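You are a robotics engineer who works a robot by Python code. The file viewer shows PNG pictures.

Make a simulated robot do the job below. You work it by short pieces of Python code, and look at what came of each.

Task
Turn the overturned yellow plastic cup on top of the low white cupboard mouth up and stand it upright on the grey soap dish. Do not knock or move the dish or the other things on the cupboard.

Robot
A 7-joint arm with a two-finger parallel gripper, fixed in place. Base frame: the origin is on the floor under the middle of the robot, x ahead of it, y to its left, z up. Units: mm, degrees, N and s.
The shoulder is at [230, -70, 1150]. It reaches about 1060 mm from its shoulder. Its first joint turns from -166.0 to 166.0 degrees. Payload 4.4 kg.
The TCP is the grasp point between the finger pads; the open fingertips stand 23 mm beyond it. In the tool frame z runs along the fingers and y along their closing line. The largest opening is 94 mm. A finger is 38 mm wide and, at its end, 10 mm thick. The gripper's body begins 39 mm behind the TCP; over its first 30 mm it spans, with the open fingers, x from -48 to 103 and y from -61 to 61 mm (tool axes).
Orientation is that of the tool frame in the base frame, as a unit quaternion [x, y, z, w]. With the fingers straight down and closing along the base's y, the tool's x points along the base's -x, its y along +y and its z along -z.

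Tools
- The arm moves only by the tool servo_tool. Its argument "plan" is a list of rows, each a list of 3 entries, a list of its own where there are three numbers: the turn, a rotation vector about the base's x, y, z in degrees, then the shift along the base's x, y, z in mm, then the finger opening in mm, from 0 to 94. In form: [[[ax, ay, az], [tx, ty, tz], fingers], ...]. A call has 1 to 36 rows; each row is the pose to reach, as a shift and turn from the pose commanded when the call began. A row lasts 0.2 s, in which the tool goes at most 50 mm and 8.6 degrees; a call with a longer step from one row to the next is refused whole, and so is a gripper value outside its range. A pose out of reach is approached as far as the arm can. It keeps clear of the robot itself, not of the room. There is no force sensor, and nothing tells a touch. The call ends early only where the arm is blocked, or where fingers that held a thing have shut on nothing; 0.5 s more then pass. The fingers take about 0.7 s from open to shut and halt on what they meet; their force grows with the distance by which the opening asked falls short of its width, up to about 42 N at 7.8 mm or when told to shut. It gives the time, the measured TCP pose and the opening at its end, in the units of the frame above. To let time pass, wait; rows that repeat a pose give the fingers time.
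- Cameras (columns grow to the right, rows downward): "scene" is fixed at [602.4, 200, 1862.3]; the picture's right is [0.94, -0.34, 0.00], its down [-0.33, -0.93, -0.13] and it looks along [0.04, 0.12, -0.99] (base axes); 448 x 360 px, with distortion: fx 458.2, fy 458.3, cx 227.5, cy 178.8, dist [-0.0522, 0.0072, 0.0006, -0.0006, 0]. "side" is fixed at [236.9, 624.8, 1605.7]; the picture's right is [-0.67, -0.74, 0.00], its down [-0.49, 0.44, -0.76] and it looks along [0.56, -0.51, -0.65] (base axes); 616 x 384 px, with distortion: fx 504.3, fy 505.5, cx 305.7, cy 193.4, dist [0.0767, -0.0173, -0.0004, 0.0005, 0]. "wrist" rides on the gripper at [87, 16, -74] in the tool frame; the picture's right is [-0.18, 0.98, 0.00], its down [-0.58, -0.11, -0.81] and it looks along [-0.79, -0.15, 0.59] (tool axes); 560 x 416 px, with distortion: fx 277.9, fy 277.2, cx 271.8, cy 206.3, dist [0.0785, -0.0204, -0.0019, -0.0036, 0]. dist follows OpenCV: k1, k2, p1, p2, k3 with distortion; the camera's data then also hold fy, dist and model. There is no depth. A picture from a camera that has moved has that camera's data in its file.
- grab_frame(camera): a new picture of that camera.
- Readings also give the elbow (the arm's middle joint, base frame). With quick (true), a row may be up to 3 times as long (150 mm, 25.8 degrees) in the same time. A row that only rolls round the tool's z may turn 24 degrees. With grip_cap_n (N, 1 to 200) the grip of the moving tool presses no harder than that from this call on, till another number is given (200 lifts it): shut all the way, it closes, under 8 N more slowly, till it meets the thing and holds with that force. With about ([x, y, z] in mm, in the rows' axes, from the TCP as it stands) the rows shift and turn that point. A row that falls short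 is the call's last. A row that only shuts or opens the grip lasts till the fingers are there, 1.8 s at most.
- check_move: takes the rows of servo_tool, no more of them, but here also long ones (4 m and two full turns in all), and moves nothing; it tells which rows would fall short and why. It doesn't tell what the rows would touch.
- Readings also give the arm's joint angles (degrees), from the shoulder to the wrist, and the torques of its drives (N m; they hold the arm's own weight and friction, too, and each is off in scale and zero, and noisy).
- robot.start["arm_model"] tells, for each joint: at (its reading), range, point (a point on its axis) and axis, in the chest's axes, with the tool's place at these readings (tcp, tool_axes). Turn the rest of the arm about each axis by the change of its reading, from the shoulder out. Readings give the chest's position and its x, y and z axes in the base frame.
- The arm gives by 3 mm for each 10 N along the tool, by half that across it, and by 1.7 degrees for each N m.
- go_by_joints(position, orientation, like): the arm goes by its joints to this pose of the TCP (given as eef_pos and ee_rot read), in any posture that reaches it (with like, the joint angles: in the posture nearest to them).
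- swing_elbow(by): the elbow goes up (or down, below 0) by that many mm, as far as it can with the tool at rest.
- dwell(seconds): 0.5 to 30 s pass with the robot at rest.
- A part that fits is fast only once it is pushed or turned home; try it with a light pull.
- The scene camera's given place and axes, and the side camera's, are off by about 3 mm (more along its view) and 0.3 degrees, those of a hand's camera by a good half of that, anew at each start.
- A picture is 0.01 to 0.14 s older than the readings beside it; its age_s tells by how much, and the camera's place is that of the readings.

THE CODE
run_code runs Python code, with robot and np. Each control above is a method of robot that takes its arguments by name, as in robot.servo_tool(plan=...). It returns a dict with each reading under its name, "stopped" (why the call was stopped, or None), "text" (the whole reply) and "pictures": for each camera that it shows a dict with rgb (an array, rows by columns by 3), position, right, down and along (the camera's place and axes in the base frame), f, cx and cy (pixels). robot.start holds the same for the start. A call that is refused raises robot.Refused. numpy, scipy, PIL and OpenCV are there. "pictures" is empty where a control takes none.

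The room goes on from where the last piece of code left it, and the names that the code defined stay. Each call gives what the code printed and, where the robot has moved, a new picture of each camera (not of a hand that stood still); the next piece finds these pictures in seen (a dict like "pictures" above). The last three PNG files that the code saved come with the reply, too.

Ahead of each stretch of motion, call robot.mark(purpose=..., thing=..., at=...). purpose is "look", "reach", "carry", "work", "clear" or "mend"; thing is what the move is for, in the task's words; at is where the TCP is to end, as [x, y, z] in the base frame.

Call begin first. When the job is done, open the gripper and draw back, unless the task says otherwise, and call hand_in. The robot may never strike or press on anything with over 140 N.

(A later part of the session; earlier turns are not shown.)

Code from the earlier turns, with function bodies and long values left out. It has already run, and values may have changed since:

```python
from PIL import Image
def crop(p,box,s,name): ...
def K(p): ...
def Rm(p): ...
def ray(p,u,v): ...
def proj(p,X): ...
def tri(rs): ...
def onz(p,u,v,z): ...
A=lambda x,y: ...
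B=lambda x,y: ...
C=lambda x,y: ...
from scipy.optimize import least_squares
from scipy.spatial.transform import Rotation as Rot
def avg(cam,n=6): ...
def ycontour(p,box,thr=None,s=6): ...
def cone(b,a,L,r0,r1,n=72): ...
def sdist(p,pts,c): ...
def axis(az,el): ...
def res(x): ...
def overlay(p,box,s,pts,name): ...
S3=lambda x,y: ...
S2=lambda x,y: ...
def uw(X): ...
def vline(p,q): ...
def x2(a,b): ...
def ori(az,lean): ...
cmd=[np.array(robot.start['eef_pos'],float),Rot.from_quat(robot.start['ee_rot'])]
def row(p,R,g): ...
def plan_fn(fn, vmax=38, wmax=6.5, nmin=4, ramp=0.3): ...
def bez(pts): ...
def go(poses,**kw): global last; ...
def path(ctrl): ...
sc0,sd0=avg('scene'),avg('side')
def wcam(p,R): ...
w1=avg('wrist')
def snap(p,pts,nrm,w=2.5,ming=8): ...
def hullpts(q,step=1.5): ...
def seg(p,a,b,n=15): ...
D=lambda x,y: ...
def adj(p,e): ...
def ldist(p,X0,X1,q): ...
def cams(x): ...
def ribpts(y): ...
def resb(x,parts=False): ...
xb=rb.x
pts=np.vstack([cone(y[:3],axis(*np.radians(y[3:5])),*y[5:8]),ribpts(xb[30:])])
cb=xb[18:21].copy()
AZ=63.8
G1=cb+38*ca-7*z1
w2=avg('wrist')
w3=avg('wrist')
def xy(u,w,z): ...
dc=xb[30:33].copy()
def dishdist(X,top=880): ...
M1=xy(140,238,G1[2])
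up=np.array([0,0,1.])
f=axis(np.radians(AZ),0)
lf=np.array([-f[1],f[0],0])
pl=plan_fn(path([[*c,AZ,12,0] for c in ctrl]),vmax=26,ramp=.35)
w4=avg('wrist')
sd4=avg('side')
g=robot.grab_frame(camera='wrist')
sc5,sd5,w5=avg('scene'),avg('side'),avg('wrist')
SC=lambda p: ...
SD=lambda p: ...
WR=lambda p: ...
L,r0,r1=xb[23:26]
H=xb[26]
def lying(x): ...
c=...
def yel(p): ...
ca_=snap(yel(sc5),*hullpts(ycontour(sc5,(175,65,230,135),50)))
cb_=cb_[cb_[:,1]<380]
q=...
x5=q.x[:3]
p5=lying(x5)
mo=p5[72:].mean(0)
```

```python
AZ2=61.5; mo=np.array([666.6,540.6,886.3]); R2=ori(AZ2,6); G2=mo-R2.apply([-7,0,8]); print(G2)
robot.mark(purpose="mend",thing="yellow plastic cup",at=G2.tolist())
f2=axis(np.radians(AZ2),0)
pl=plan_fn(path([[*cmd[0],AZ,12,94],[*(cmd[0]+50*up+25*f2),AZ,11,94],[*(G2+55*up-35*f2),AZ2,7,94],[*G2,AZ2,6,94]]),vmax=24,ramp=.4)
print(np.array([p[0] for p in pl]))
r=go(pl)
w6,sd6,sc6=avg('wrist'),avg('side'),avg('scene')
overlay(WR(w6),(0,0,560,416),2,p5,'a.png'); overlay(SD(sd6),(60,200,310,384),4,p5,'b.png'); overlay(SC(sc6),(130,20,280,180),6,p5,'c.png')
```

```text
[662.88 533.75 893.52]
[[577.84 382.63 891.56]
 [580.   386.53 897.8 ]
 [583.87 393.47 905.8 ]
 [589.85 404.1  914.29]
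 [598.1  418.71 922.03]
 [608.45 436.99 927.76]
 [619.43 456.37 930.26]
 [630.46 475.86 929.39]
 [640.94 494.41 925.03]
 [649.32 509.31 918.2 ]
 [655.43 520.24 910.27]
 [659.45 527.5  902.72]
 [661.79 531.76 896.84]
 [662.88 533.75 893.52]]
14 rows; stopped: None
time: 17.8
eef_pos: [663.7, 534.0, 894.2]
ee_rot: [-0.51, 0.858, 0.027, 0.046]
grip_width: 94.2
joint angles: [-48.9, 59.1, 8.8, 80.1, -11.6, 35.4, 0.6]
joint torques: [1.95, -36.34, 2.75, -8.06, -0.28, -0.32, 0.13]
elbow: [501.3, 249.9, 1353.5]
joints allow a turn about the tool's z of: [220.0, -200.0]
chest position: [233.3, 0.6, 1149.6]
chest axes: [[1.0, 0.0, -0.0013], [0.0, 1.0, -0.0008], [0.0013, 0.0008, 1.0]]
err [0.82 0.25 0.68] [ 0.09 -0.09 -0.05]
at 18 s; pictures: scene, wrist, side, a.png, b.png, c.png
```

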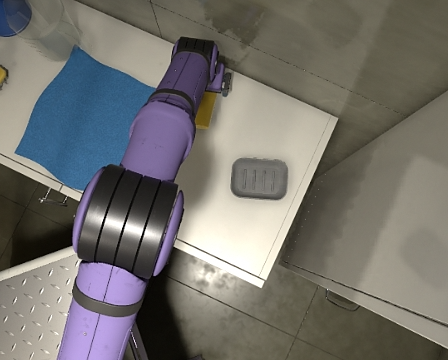

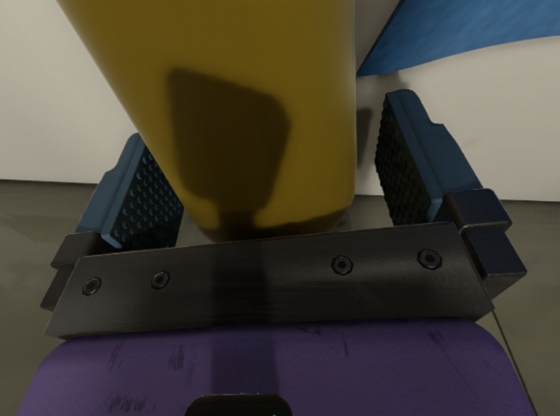

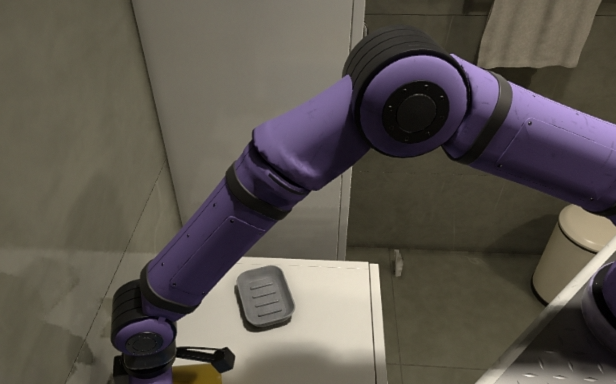

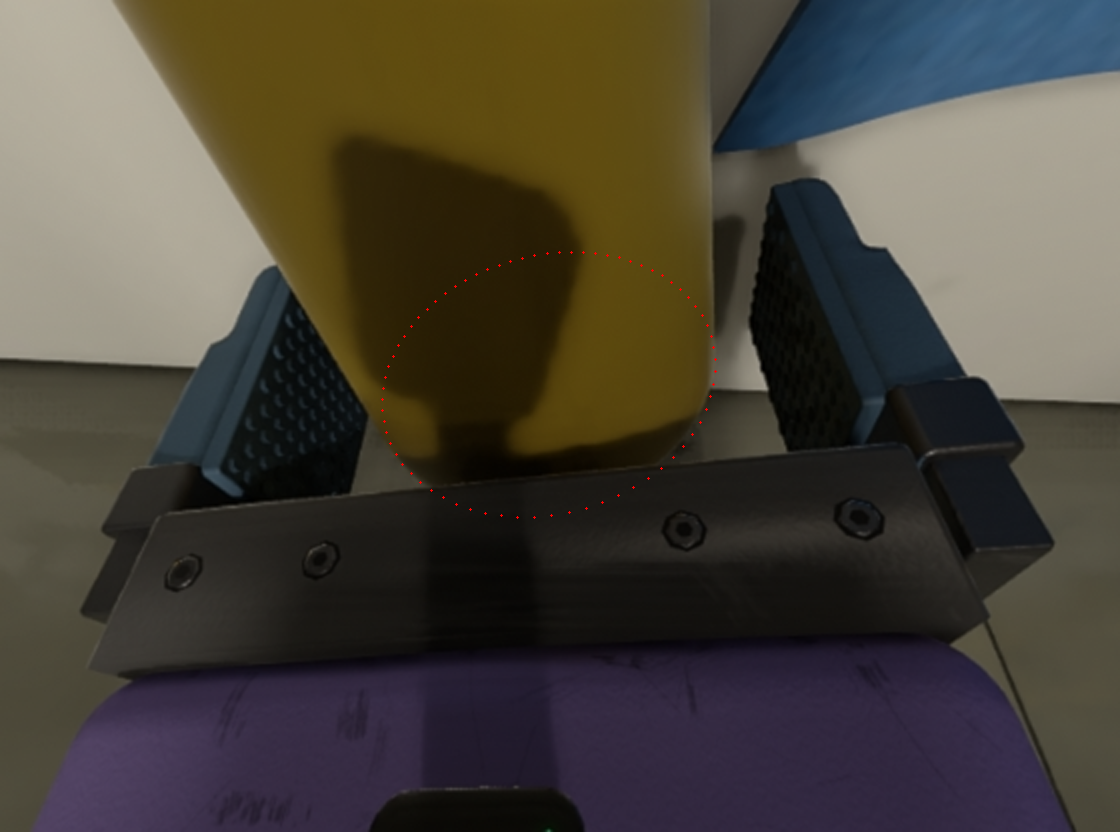

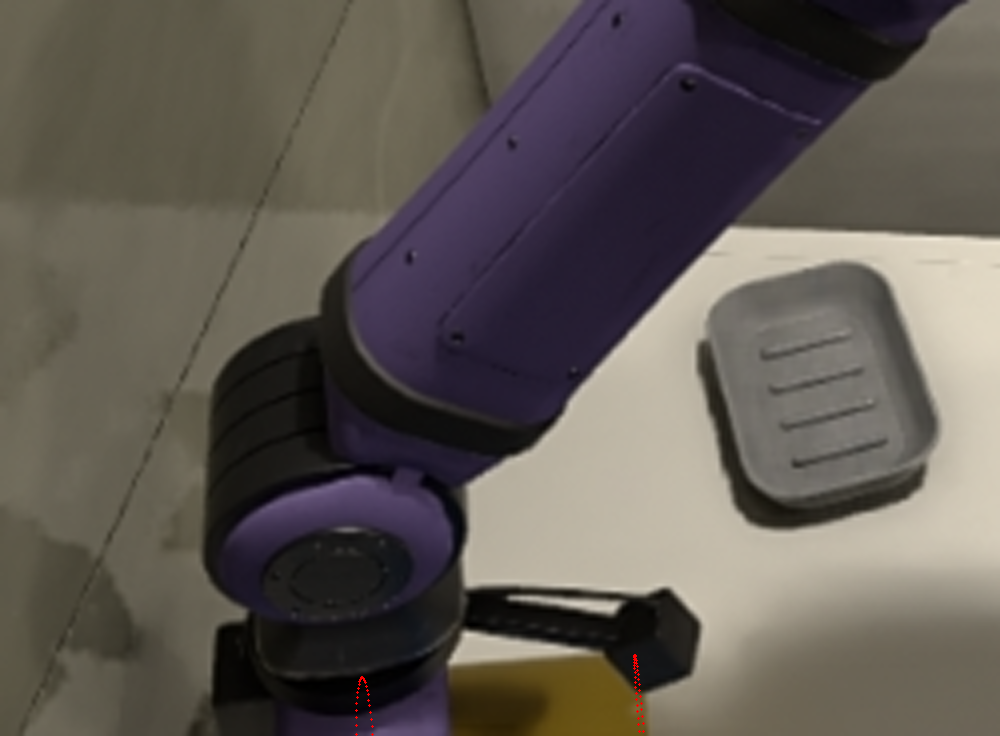

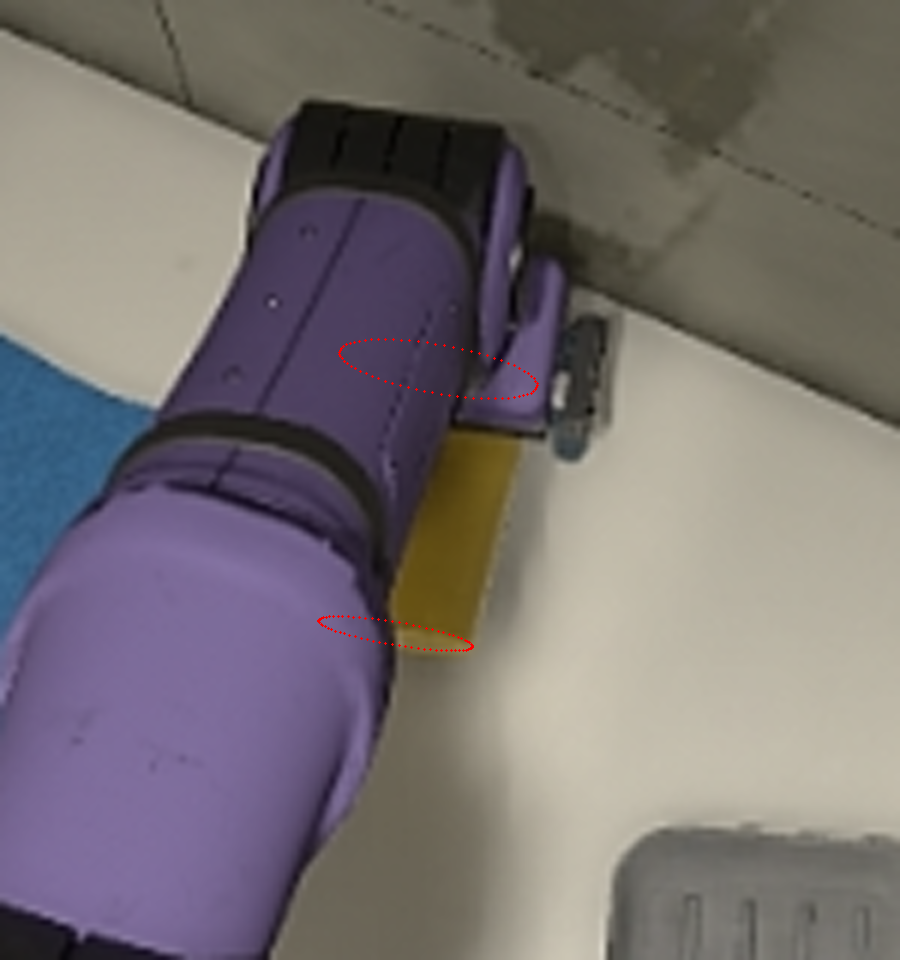

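```python
r=go([(G2,R2,62)],grip_cap_n=20)
w7=r['pictures'].get('wrist') or robot.grab_frame(camera='wrist')['pictures']['wrist']
assert 68<r['grip_width']<78
M2=G2-135*f2
robot.mark(purpose="mend",thing="yellow plastic cup",at=M2.tolist())
pl=plan_fn(path([[*c,AZ2,6,62] for c in (G2,G2+12*up-15*f2,M2+12*up+15*f2,M2)]),vmax=22,ramp=.4)
r=go(pl)
w8,sd8,sc8=avg('wrist'),avg('side'),avg('scene'); p8=p5+M2-G2
overlay(WR(w8),(0,0,560,416),2,p8,'a.png'); overlay(SD(sd8),(150,200,400,384),4,p8,'b.png'); overlay(WR(w7),(0,0,560,416),2,p5,'c.png')
```

```text
1 rows; stopped: None
time: 19.4
eef_pos: [663.8, 533.8, 893.9]
ee_rot: [-0.511, 0.858, 0.026, 0.043]
grip_width: 72.8
joint angles: [-48.8, 59.3, 8.9, 79.9, -11.5, 35.8, 0.5]
joint torques: [1.71, -36.67, 3.1, -8.46, -0.24, -0.22, 0.12]
elbow: [501.0, 253.0, 1353.1]
joints allow a turn about the tool's z of: [220.0, -200.0]
chest position: [233.3, 0.6, 1149.6]
chest axes: [[1.0, 0.0, -0.0013], [0.0, 1.0, -0.0008], [0.0013, 0.0008, 1.0]]
err [0.92 0.05 0.38] [-0.19  0.15  0.06]
10 rows; stopped: None
time: 21.9
eef_pos: [598.9, 415.9, 894.7]
ee_rot: [-0.511, 0.858, 0.027, 0.043]
grip_width: 72.8
joint angles: [-47.0, 48.7, 7.2, 106.3, -12.6, 19.8, 1.7]
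joint torques: [0.96, -30.17, 2.25, -6.06, -0.22, -0.19, 0.16]
elbow: [484.8, 208.9, 1428.5]
joints allow a turn about the tool's z of: [240.0, -220.0]
chest position: [233.3, 0.4, 1149.6]
chest axes: [[1.0, 0.0, -0.0013], [0.0, 1.0, -0.0006], [0.0013, 0.0006, 1.0]]
err [0.44 0.79 1.18] [-0.09  0.21  0.06]
at 22 s; pictures: scene, wrist, side, a.png, b.png, c.png
```

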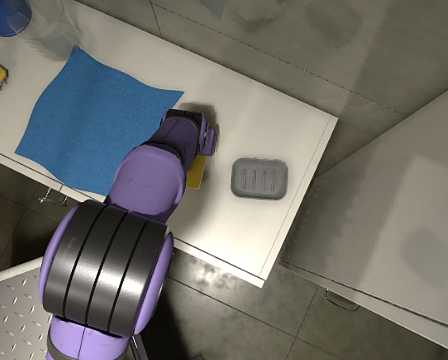

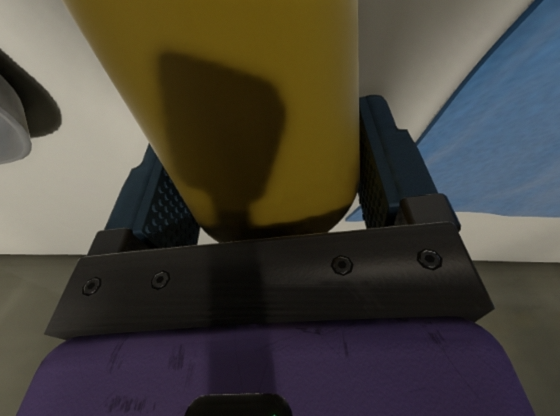

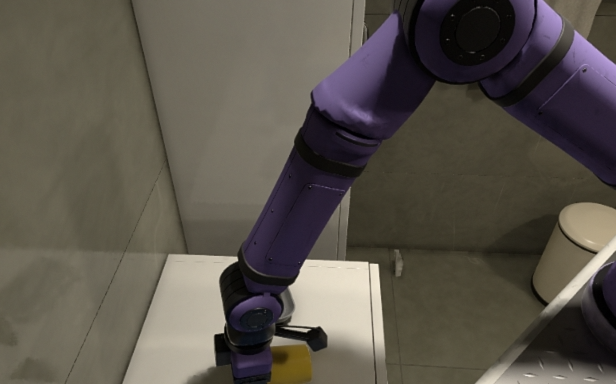

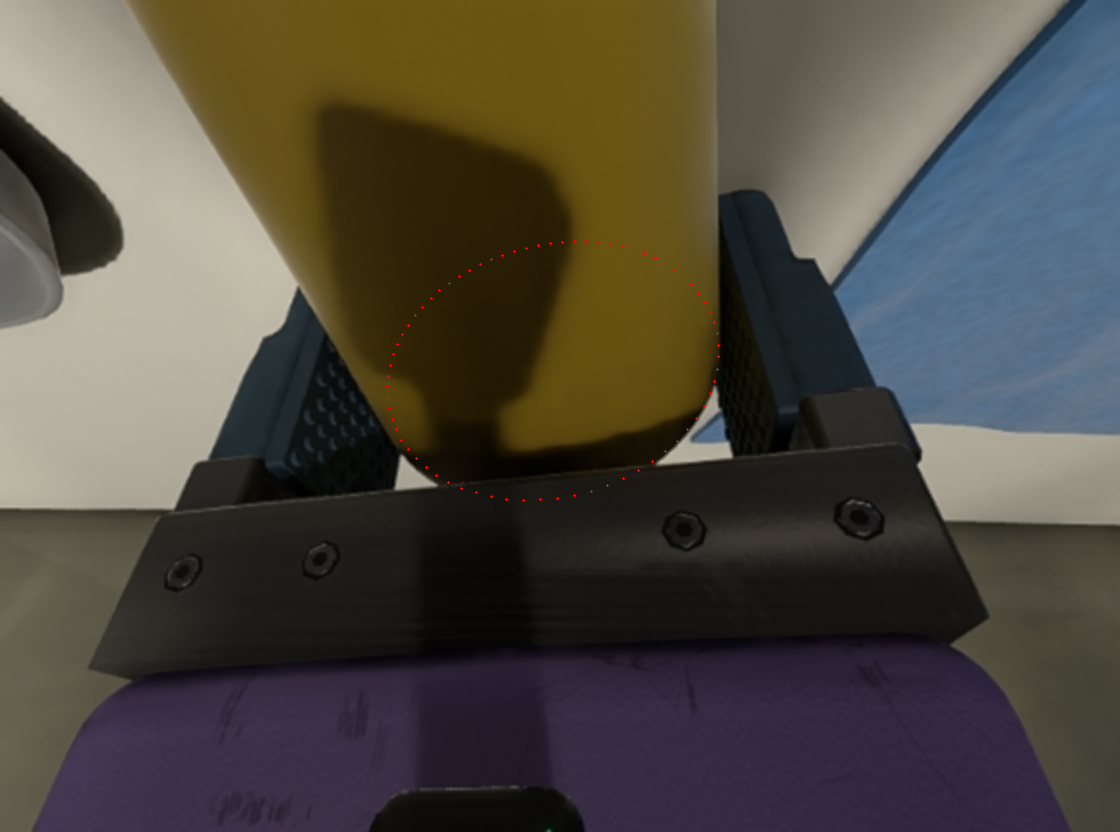

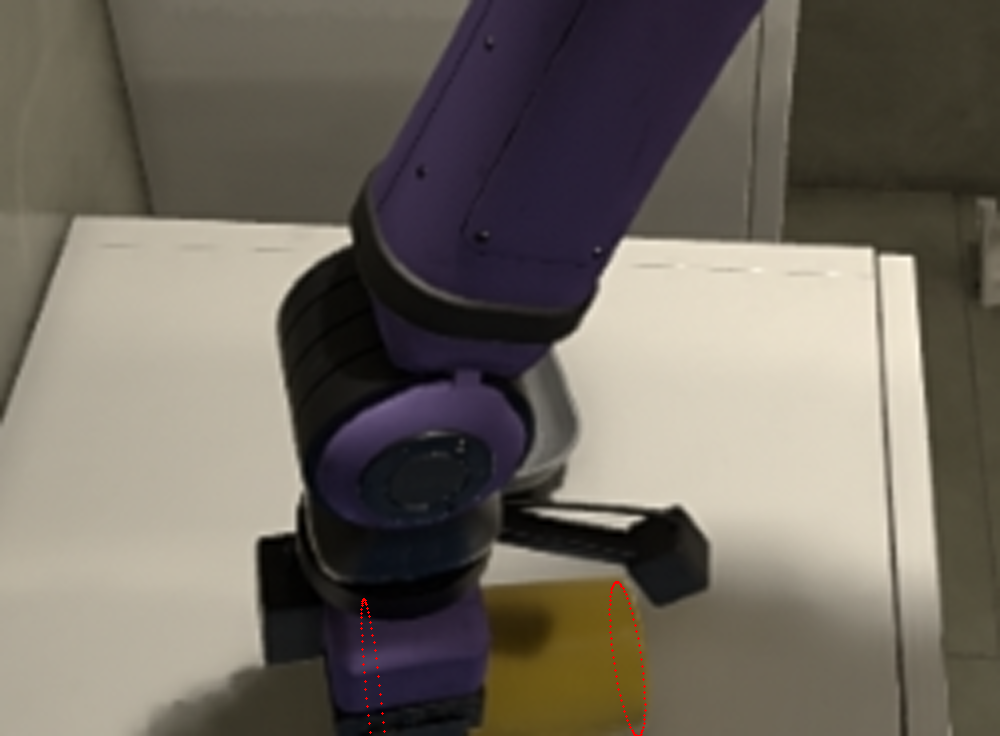

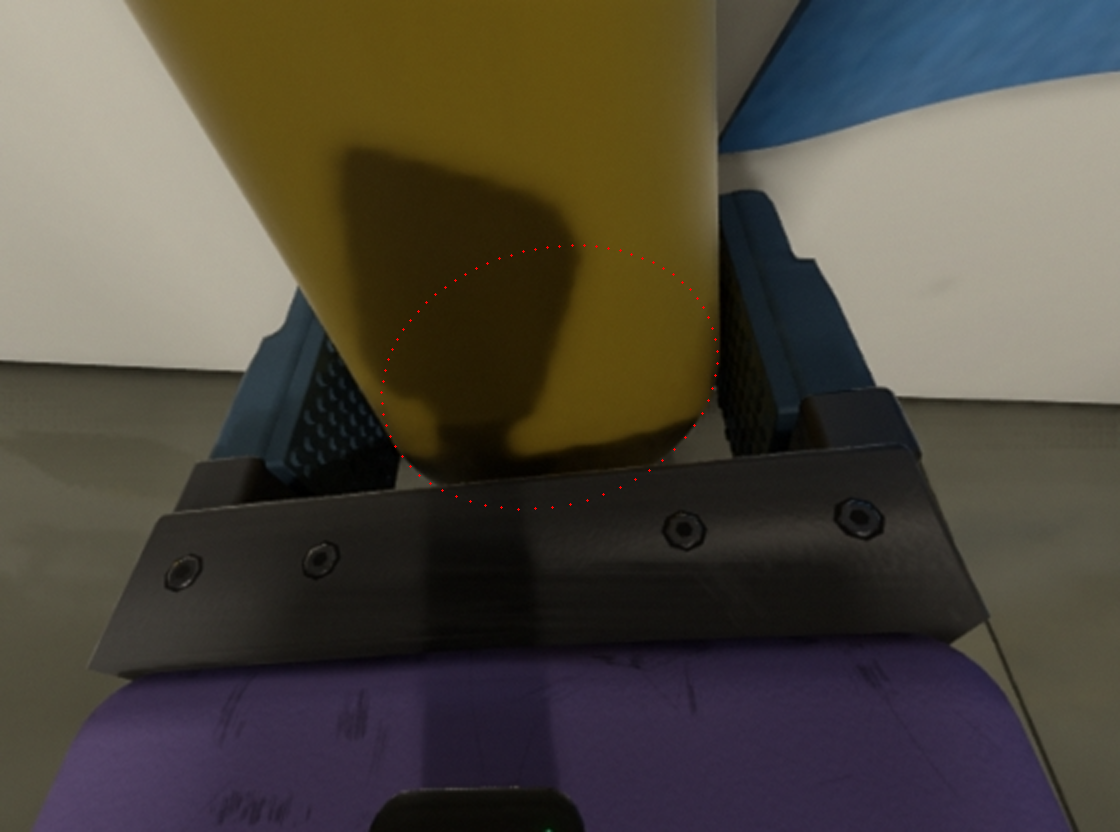

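```python
mo3=mo-135*f2; L3=-40
def fn(t):
    R=ori(AZ2,6+(L3-6)*t); return (mo3-R.apply(np.array([-7,0,8])*(1-t*t)+np.array([-6,0,-1])*t*t),R,85)
G3,R3,_=fn(1)
robot.mark(purpose="reach",thing="yellow plastic cup",at=G3.tolist())
pl=[(cmd[0],cmd[1],85)]+plan_fn(fn,wmax=7)
r=go(pl)
w9,sd9,sc9=avg('wrist'),avg('side'),avg('scene')
overlay(WR(w9),(0,0,560,416),2,p8,'a.png'); overlay(SD(sd9),(120,200,370,384),4,p8,'b.png')
```

```text
11 rows; stopped: None
time: 24.8
eef_pos: [600.4, 418.3, 890.6]
ee_rot: [-0.479, 0.808, -0.177, -0.294]
grip_width: 84.6
joint angles: [-50.3, 63.2, 6.6, 78.5, -10.1, 78.9, -0.3]
joint torques: [1.52, -36.24, 2.06, -7.2, -0.19, 0.71, 0.15]
elbow: [504.7, 267.3, 1323.0]
joints allow a turn about the tool's z of: [220.0, -200.0]
chest position: [233.3, 0.6, 1149.6]
chest axes: [[1.0, 0.0, -0.0014], [0.0, 1.0, -0.0008], [0.0014, 0.0008, 1.0]]
err [0.72 0.94 1.21] [-0.24 -0.15 -0.09]
at 25 s; pictures: scene, wrist, side, a.png, b.png
```

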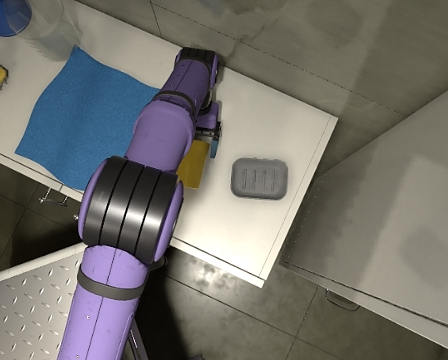

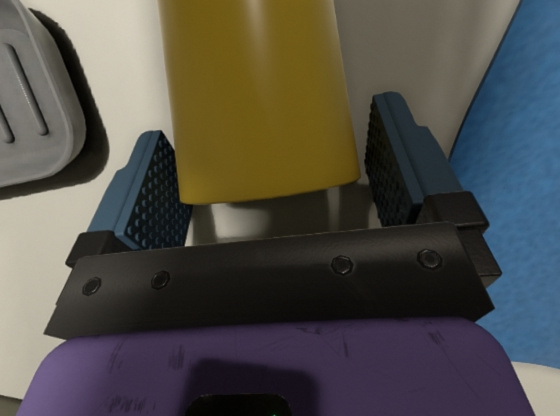

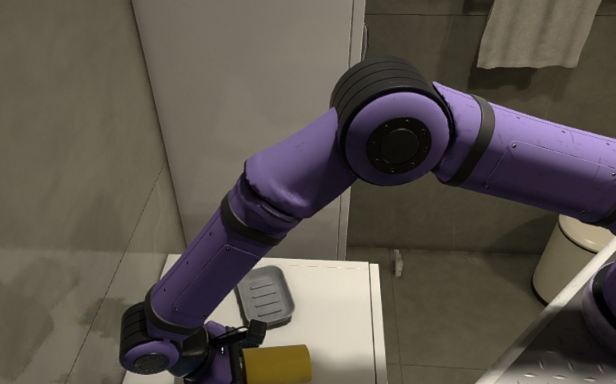

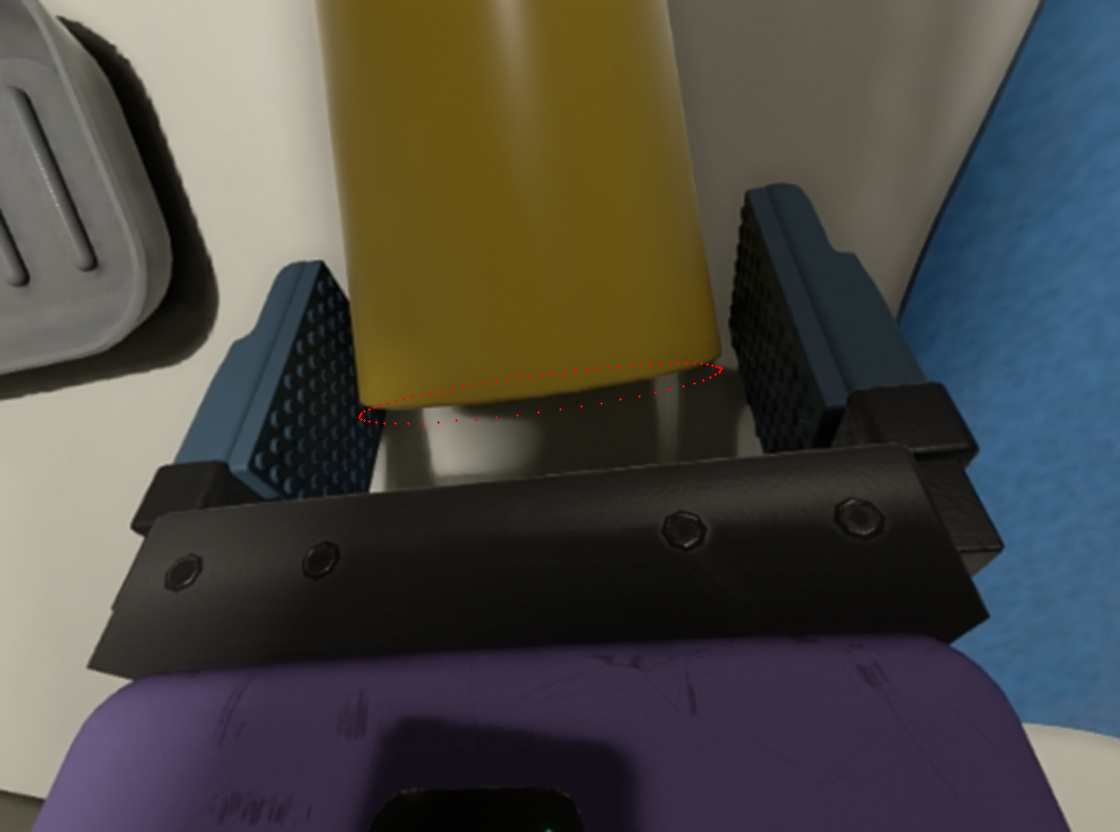

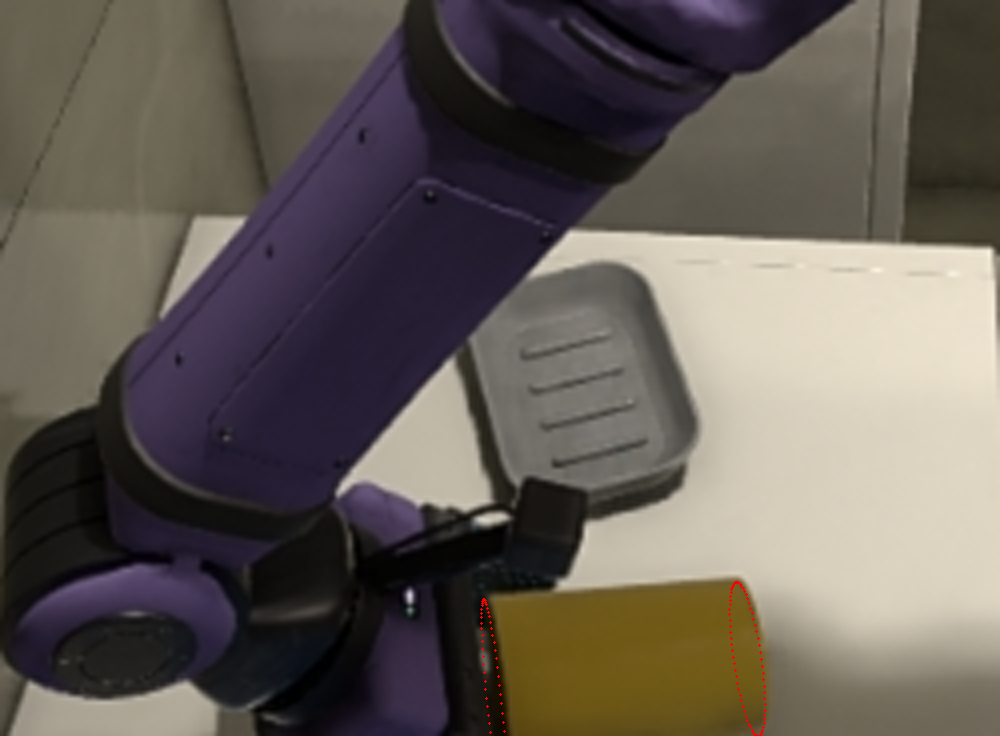

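```python
r=go([(G3,R3,62)],grip_cap_n=22)
def rrect(c,a,b,rad,az,n=12):
    f_=axis(np.radians(az),0); l_=np.array([-f_[1],f_[0],0]); o=[]
    for k,(s,t) in enumerate([(1,1),(-1,1),(-1,-1),(1,-1)]):
        for th in np.linspace(k*np.pi/2,(k+1)*np.pi/2,n): o.append(c+f_*(s*(a-rad)+rad*np.cos(th))+l_*(t*(b-rad)+rad*np.sin(th)))
    return np.array(o)
y=np.array([710.2,296.2,875,44,61,22,65.5])
for it in range(3):
    obs=[]
    for p,pc in((sc0,SC(sc0)),(sd0,SD(sd0)),(w1,WR(w1))):
        Pq,N=hullpts(proj(pc,rrect(y[:3],*y[3:])))
        if p is sd0: m=(Pq[:,1]<280)|((Pq[:,0]>280)&(Pq[:,1]<310)); Pq,N=Pq[m],N[m]
        if p is w1: m=Pq[:,1]>45; Pq,N=Pq[m],N[m]
        obs.append((pc,snap(p,Pq,N,w=4 if it==0 else 2)))
    q=least_squares(lambda y:np.concatenate([sdist(pc,rrect(y[:3],*y[3:]),c) for pc,c in obs]),y,loss='soft_l1',f_scale=.4); y=q.x
print('dish rim',y,np.median(abs(q.fun))); dish=y.copy(); dr=np.vstack([rrect(y[:3],*y[3:]),ribpts(xb[30:])])
overlay(SD(sd0),(200,240,330,350),7,dr,'a.png'); overlay(WR(w9),(0,0,200,220),4,dr,'b.png')
mo3b=mo3-2.5*f2; rim_t=R3.inv().apply(mo3b-G3); ax_t=R3.inv().apply(axis(*np.radians([AZ2,4.8]))); print(rim_t,ax_t)
AZ4=48; L4=L3+85.2; top=np.r_[dc[:2],857+100+38]
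hd=np.r_[(top-mo3b)[:2],0]
b=bez([[*mo3b,AZ2,L3],[*(mo3b+55*up-5*f2),AZ2,L3+22],[*(mo3b+125*up-35*f2),56,25],[*(top-.75*hd+25*up),AZ4+2,L4],[*(top-.1*hd+22*up),AZ4,L4],[*top,AZ4,L4]])
def fn(t):
    v=b(t); R=ori(v[3],v[4]); return (v[:3]-R.apply(rim_t),R,62)
pl=plan_fn(fn,vmax=20,wmax=6.5,ramp=.22)
for p,R,_ in pl:
    m=p+R.apply(rim_t); a=R.apply(ax_t); cp=cone(m-L*a,a,L,r0,r1); hang=cone(m-L*up,up,L,r0,r1)
    print(p,round(np.degrees(np.arcsin(min(1,a[2])))),round(cp[:,2].min()-H),round(dishdist(cp)),round(dishdist(hang)))
print(robot.check_move(plan=[row(*p) for p in pl])['text'])
```

```text
1 rows; stopped: None
time: 25.9
eef_pos: [601.7, 418.5, 890.4]
ee_rot: [-0.478, 0.809, -0.174, -0.294]
grip_width: 73.1
joint angles: [-50.1, 63.1, 6.7, 78.6, -10.1, 78.7, -0.4]
joint torques: [2.2, -35.63, 2.7, -7.45, -0.19, 0.66, 0.12]
elbow: [501.6, 267.0, 1324.5]
joints allow a turn about the tool's z of: [220.0, -200.0]
chest position: [233.3, 0.6, 1149.6]
chest axes: [[1.0, 0.0, -0.0013], [0.0, 1.0, -0.0008], [0.0013, 0.0008, 1.0]]
err [2.02 1.14 1.01] [ 0.02 -0.04 -0.34]
dish rim [710.37 296.67 871.41  44.07  62.    24.53  65.56] 0.19633809575550742
[-4.08 -0.    0.61] [-0.71 -0.   -0.7 ]
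[599.5  417.02 892.49] 6 1 53 53
[599.09 416.24 898.36] 9 3 54 54
[598.44 414.89 906.63] 12 5 56 57
[597.64 412.87 916.92] 17 8 59 59
[596.92 410.12 928.72] 24 11 64 58
[596.67 407.04 940.16] 30 15 65 57
[597.06 403.71 950.89] 36 18 64 55
[598.26 400.07 960.98] 43 22 62 52
[600.45 396.04 970.46] 49 27 58 48
[603.9  391.43 979.34] 56 32 54 43
[608.93 385.97 987.57] 62 38 48 37
[616.07 379.23 995.07] 68 44 40 31
[ 626.25  370.37 1001.65] 74 50 31 27
[ 640.34  358.43 1006.59] 80 56 27 29
[ 655.24  345.59 1008.68] 85 60 29 31
[ 669.95  332.35 1008.47] 87 61 30 31
[ 683.65  319.33 1006.36] 89 60 29 29
[ 694.28  308.64 1003.08] 90 57 26 26
[701.76 300.73 999.18] 90 53 22 22
[706.22 295.82 995.26] 90 49 18 18
[708.03 293.79 992.53] 90 46 15 15
every row is in reach
at 26 s; pictures: scene, wrist, side, a.png, b.png
```

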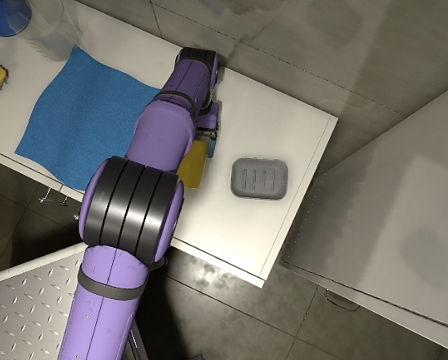

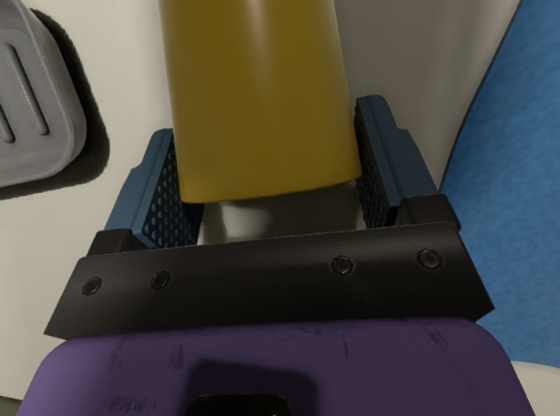

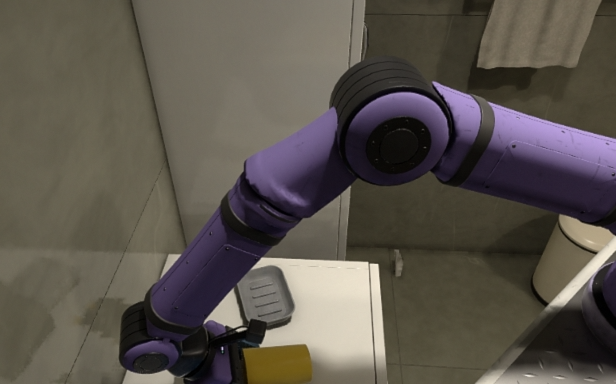

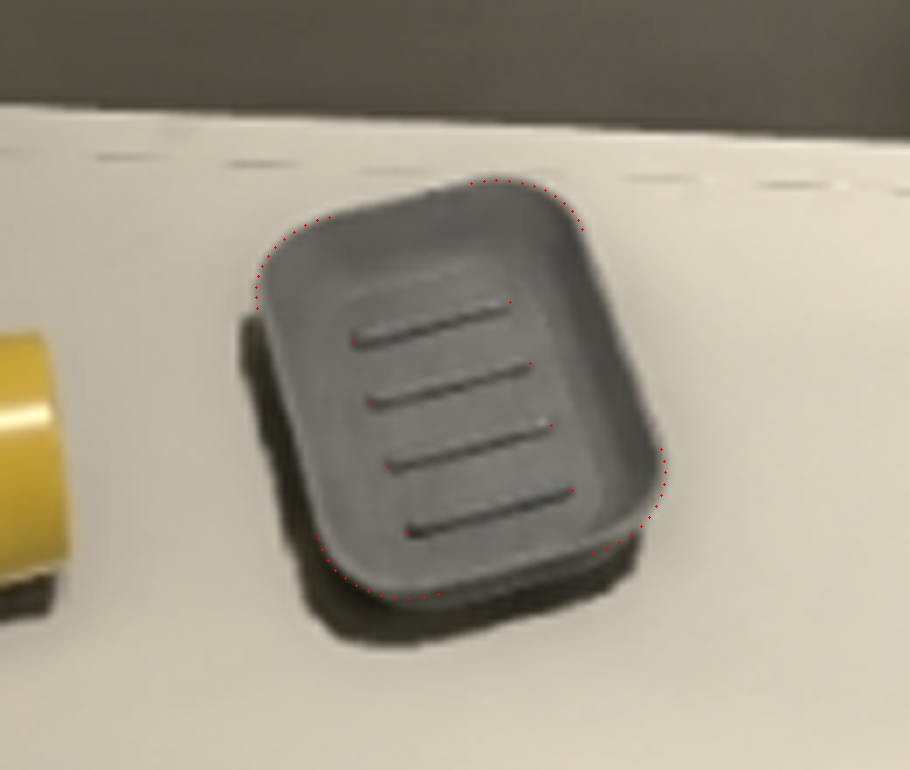

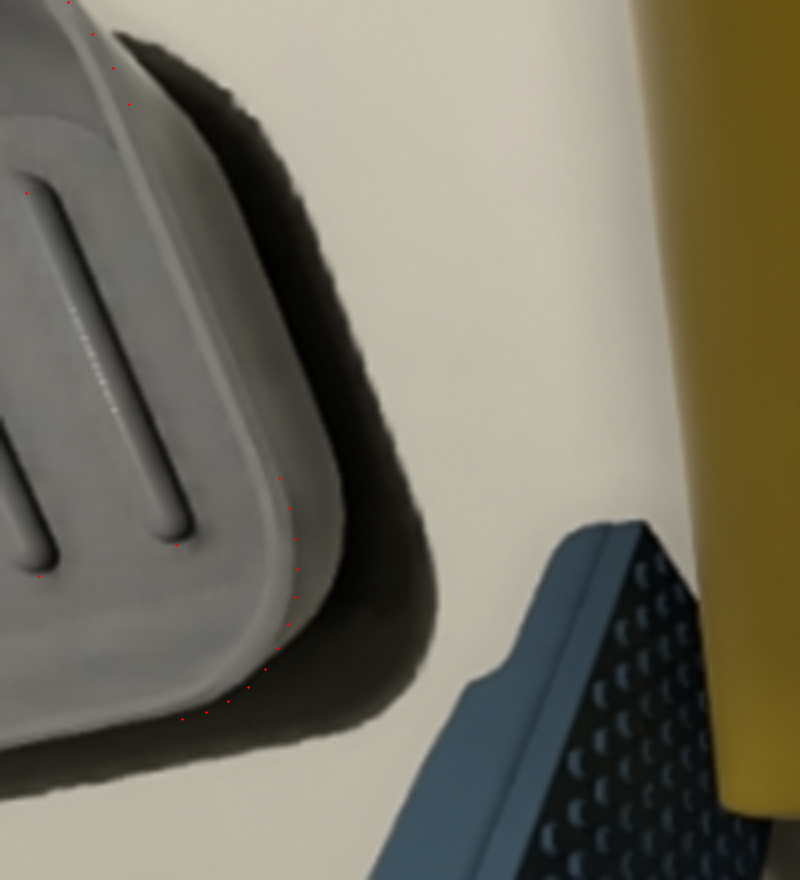

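```python
w10=avg('wrist')
robot.mark(purpose="carry",thing="yellow plastic cup",at=(pl[-1][0]-38*up).tolist())
r=go(pl)
w11,sd11,sc11=avg('wrist'),avg('side'),avg('scene')
cp=np.vstack([cone(top-L*up,up,L,r0,r1),dr])
overlay(WR(w11),(0,0,560,416),2,cp[:144],'a.png'); overlay(SD(sd11),(180,170,360,350),5,cp,'b.png'); overlay(SC(sc11),(200,120,320,240),7,cp,'c.png')
```

```text
21 rows; stopped: None
time: 30.5
eef_pos: [710.5, 293.6, 995.4]
ee_rot: [-0.376, 0.844, 0.156, 0.348]
grip_width: 73.0
joint angles: [-31.1, 36.5, 3.9, 125.5, -18.0, -27.0, 4.7]
joint torques: [1.8, -25.94, 1.89, -5.54, -0.24, -0.87, 0.14]
elbow: [495.1, 93.2, 1498.7]
joints allow a turn about the tool's z of: [310.0, -280.0]
chest position: [233.3, -0.0, 1149.6]
chest axes: [[1.0, 0.0, -0.0013], [0.0, 1.0, -0.0003], [0.0013, 0.0003, 1.0]]
err [ 2.47 -0.19  2.87] [-0.19  0.3   0.06]
at 31 s; pictures: scene, wrist, side, a.png, b.png, c.png
```

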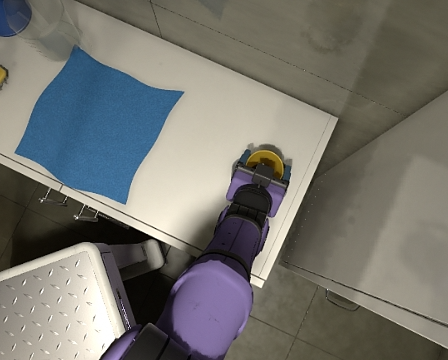

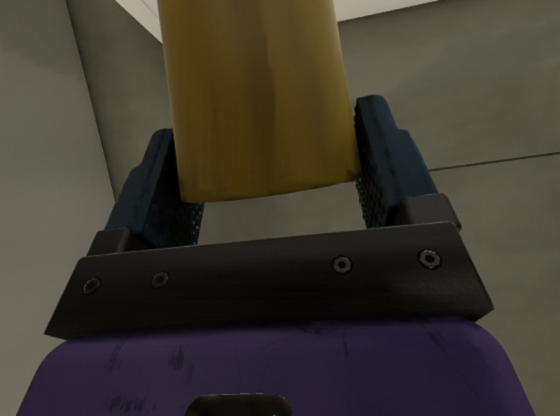

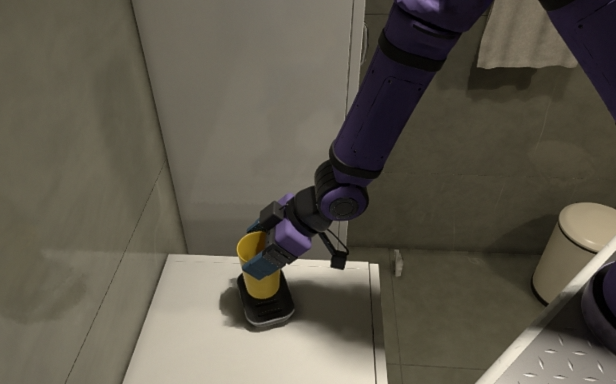

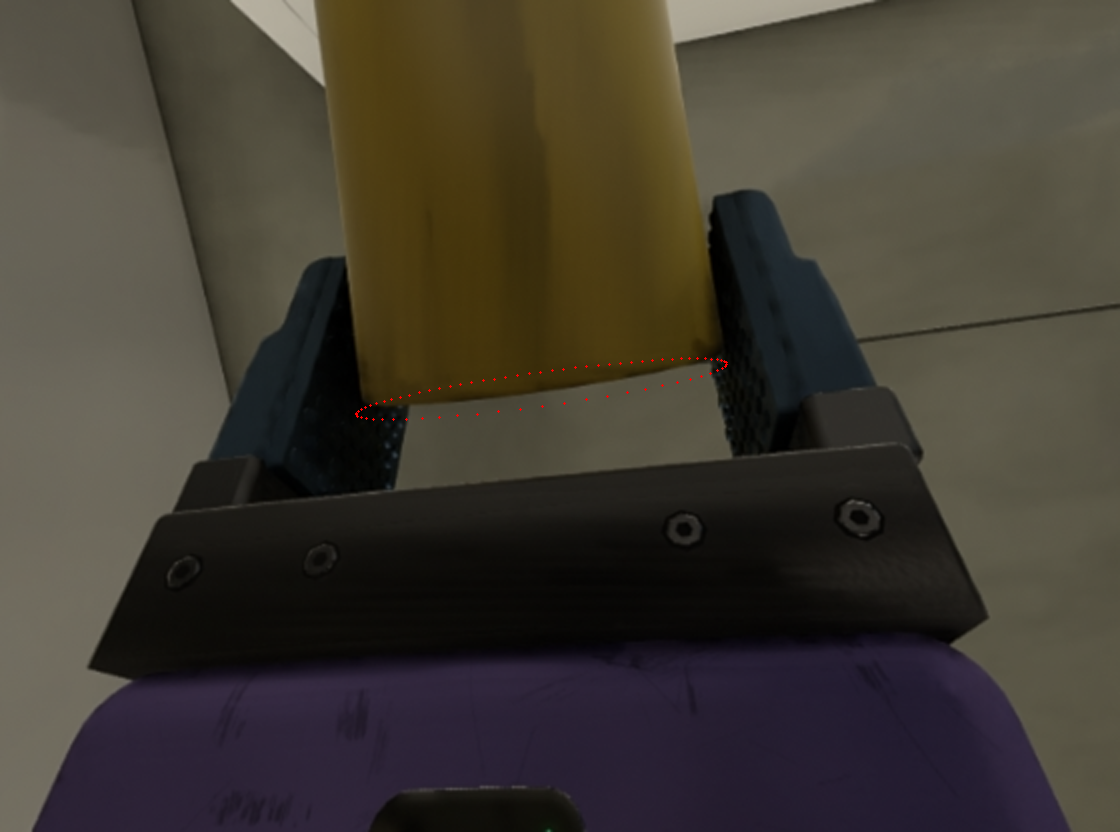

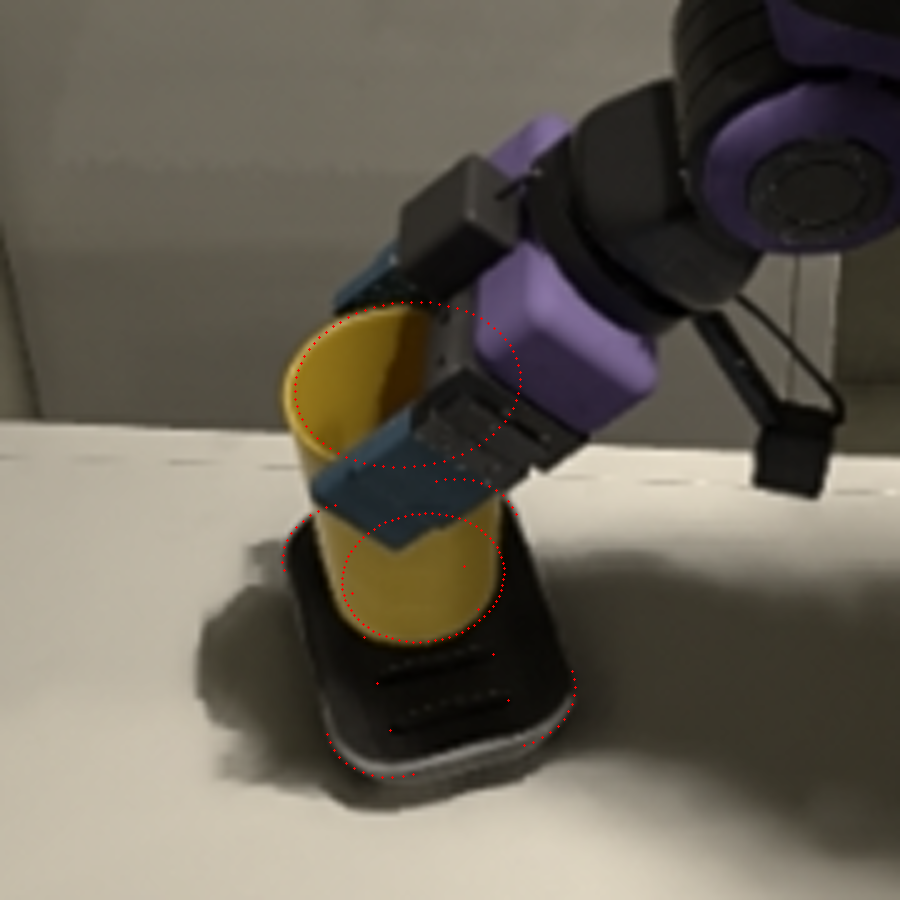

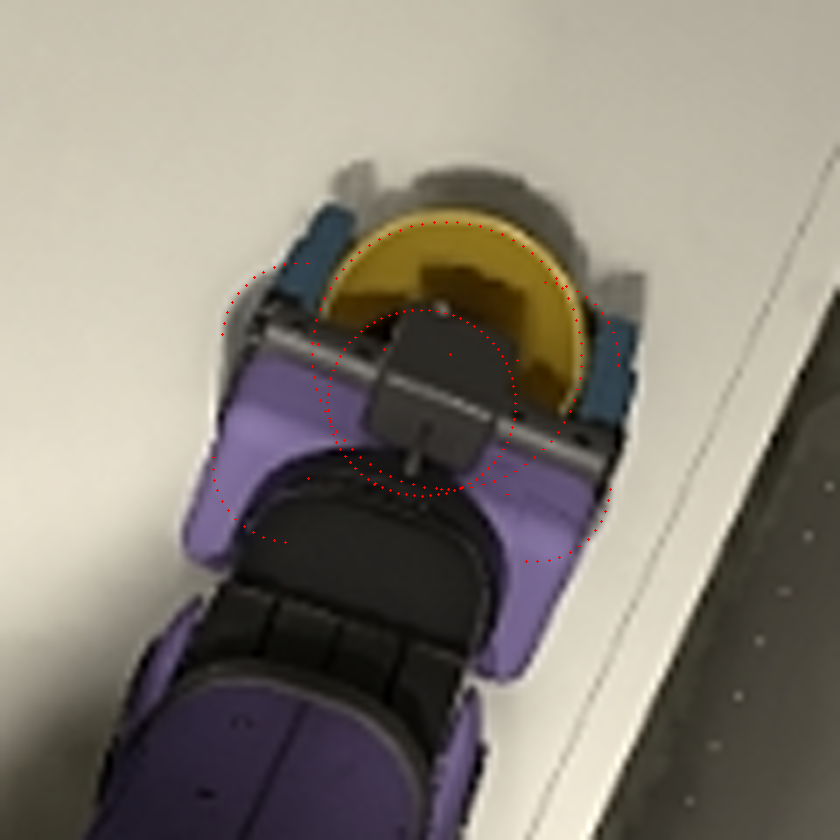

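```python
def stand(x): return cone(x[:3],np.array([np.radians(x[3]),np.radians(x[4]),1]),x[5],r0,r1)
ws=[robot.grab_frame(camera='wrist')['pictures']['wrist']['position'] for _ in range(3)]; print(ws)
x=np.array([712,298.5,894,0,0,L])
for it in range(3):
    obs=[]
    Pq,N=hullpts(proj(SD(sd11),stand(x)),1); u=(Pq-[180,170])*5
    m=((u[:,1]>520))|((u[:,0]<335)&(u[:,1]<470)); obs.append((SD(sd11),snap(sd11,Pq[m],N[m],w=2),1))
    Pq,N=hullpts(proj(SC(sc11),stand(x)),1); u=(Pq-[200,120])*7
    m=(u[:,1]<300+(u[:,0]-320)*.38); obs.append((SC(sc11),snap(sc11,Pq[m],N[m],w=1.5),1))
    Pq,N=hullpts(proj(WR(w11),stand(x)),8)
    m=(Pq[:,1]>5)&((Pq[:,1]<90)|((Pq[:,0]>210)&(Pq[:,0]<345)&(Pq[:,1]>170))); obs.append((WR(w11),snap(w11,Pq[m],N[m],w=8,ming=4),.12))
    q=least_squares(lambda x:np.r_[np.concatenate([w*sdist(pc,stand(x),c) for pc,c,w in obs]),(x[5]-L)/1.],x,loss='soft_l1',f_scale=.4); x=q.x
    print(x,[round(float(np.median(abs(sdist(pc,stand(x),c)))),2) for pc,c,w in obs])
xs=x.copy(); cp=np.vstack([stand(x),dr])
overlay(WR(w11),(0,0,560,416),2,cp[:144],'a.png'); overlay(SD(sd11),(210,210,320,340),8,cp,'b.png'); overlay(SC(sc11),(220,135,305,210),10,cp,'c.png')
print(cmd[0],last['eef_pos'])
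```

```text
[array([621.4, 220.9, 983.9]), array([621.4, 220.9, 983.9]), array([621.4, 220.9, 983.9])]
[712.49 298.63 893.8    0.16   0.26  99.49] [0.15, 0.13, 0.71]
[712.48 298.63 893.76   0.19   0.3   99.47] [0.13, 0.1, 0.66]
[712.49 298.62 893.75   0.18   0.3   99.47] [0.19, 0.1, 0.59]
[708.03 293.79 992.53] [710.5, 293.6, 995.4]
at 31 s; pictures: a.png, b.png, c.png
```

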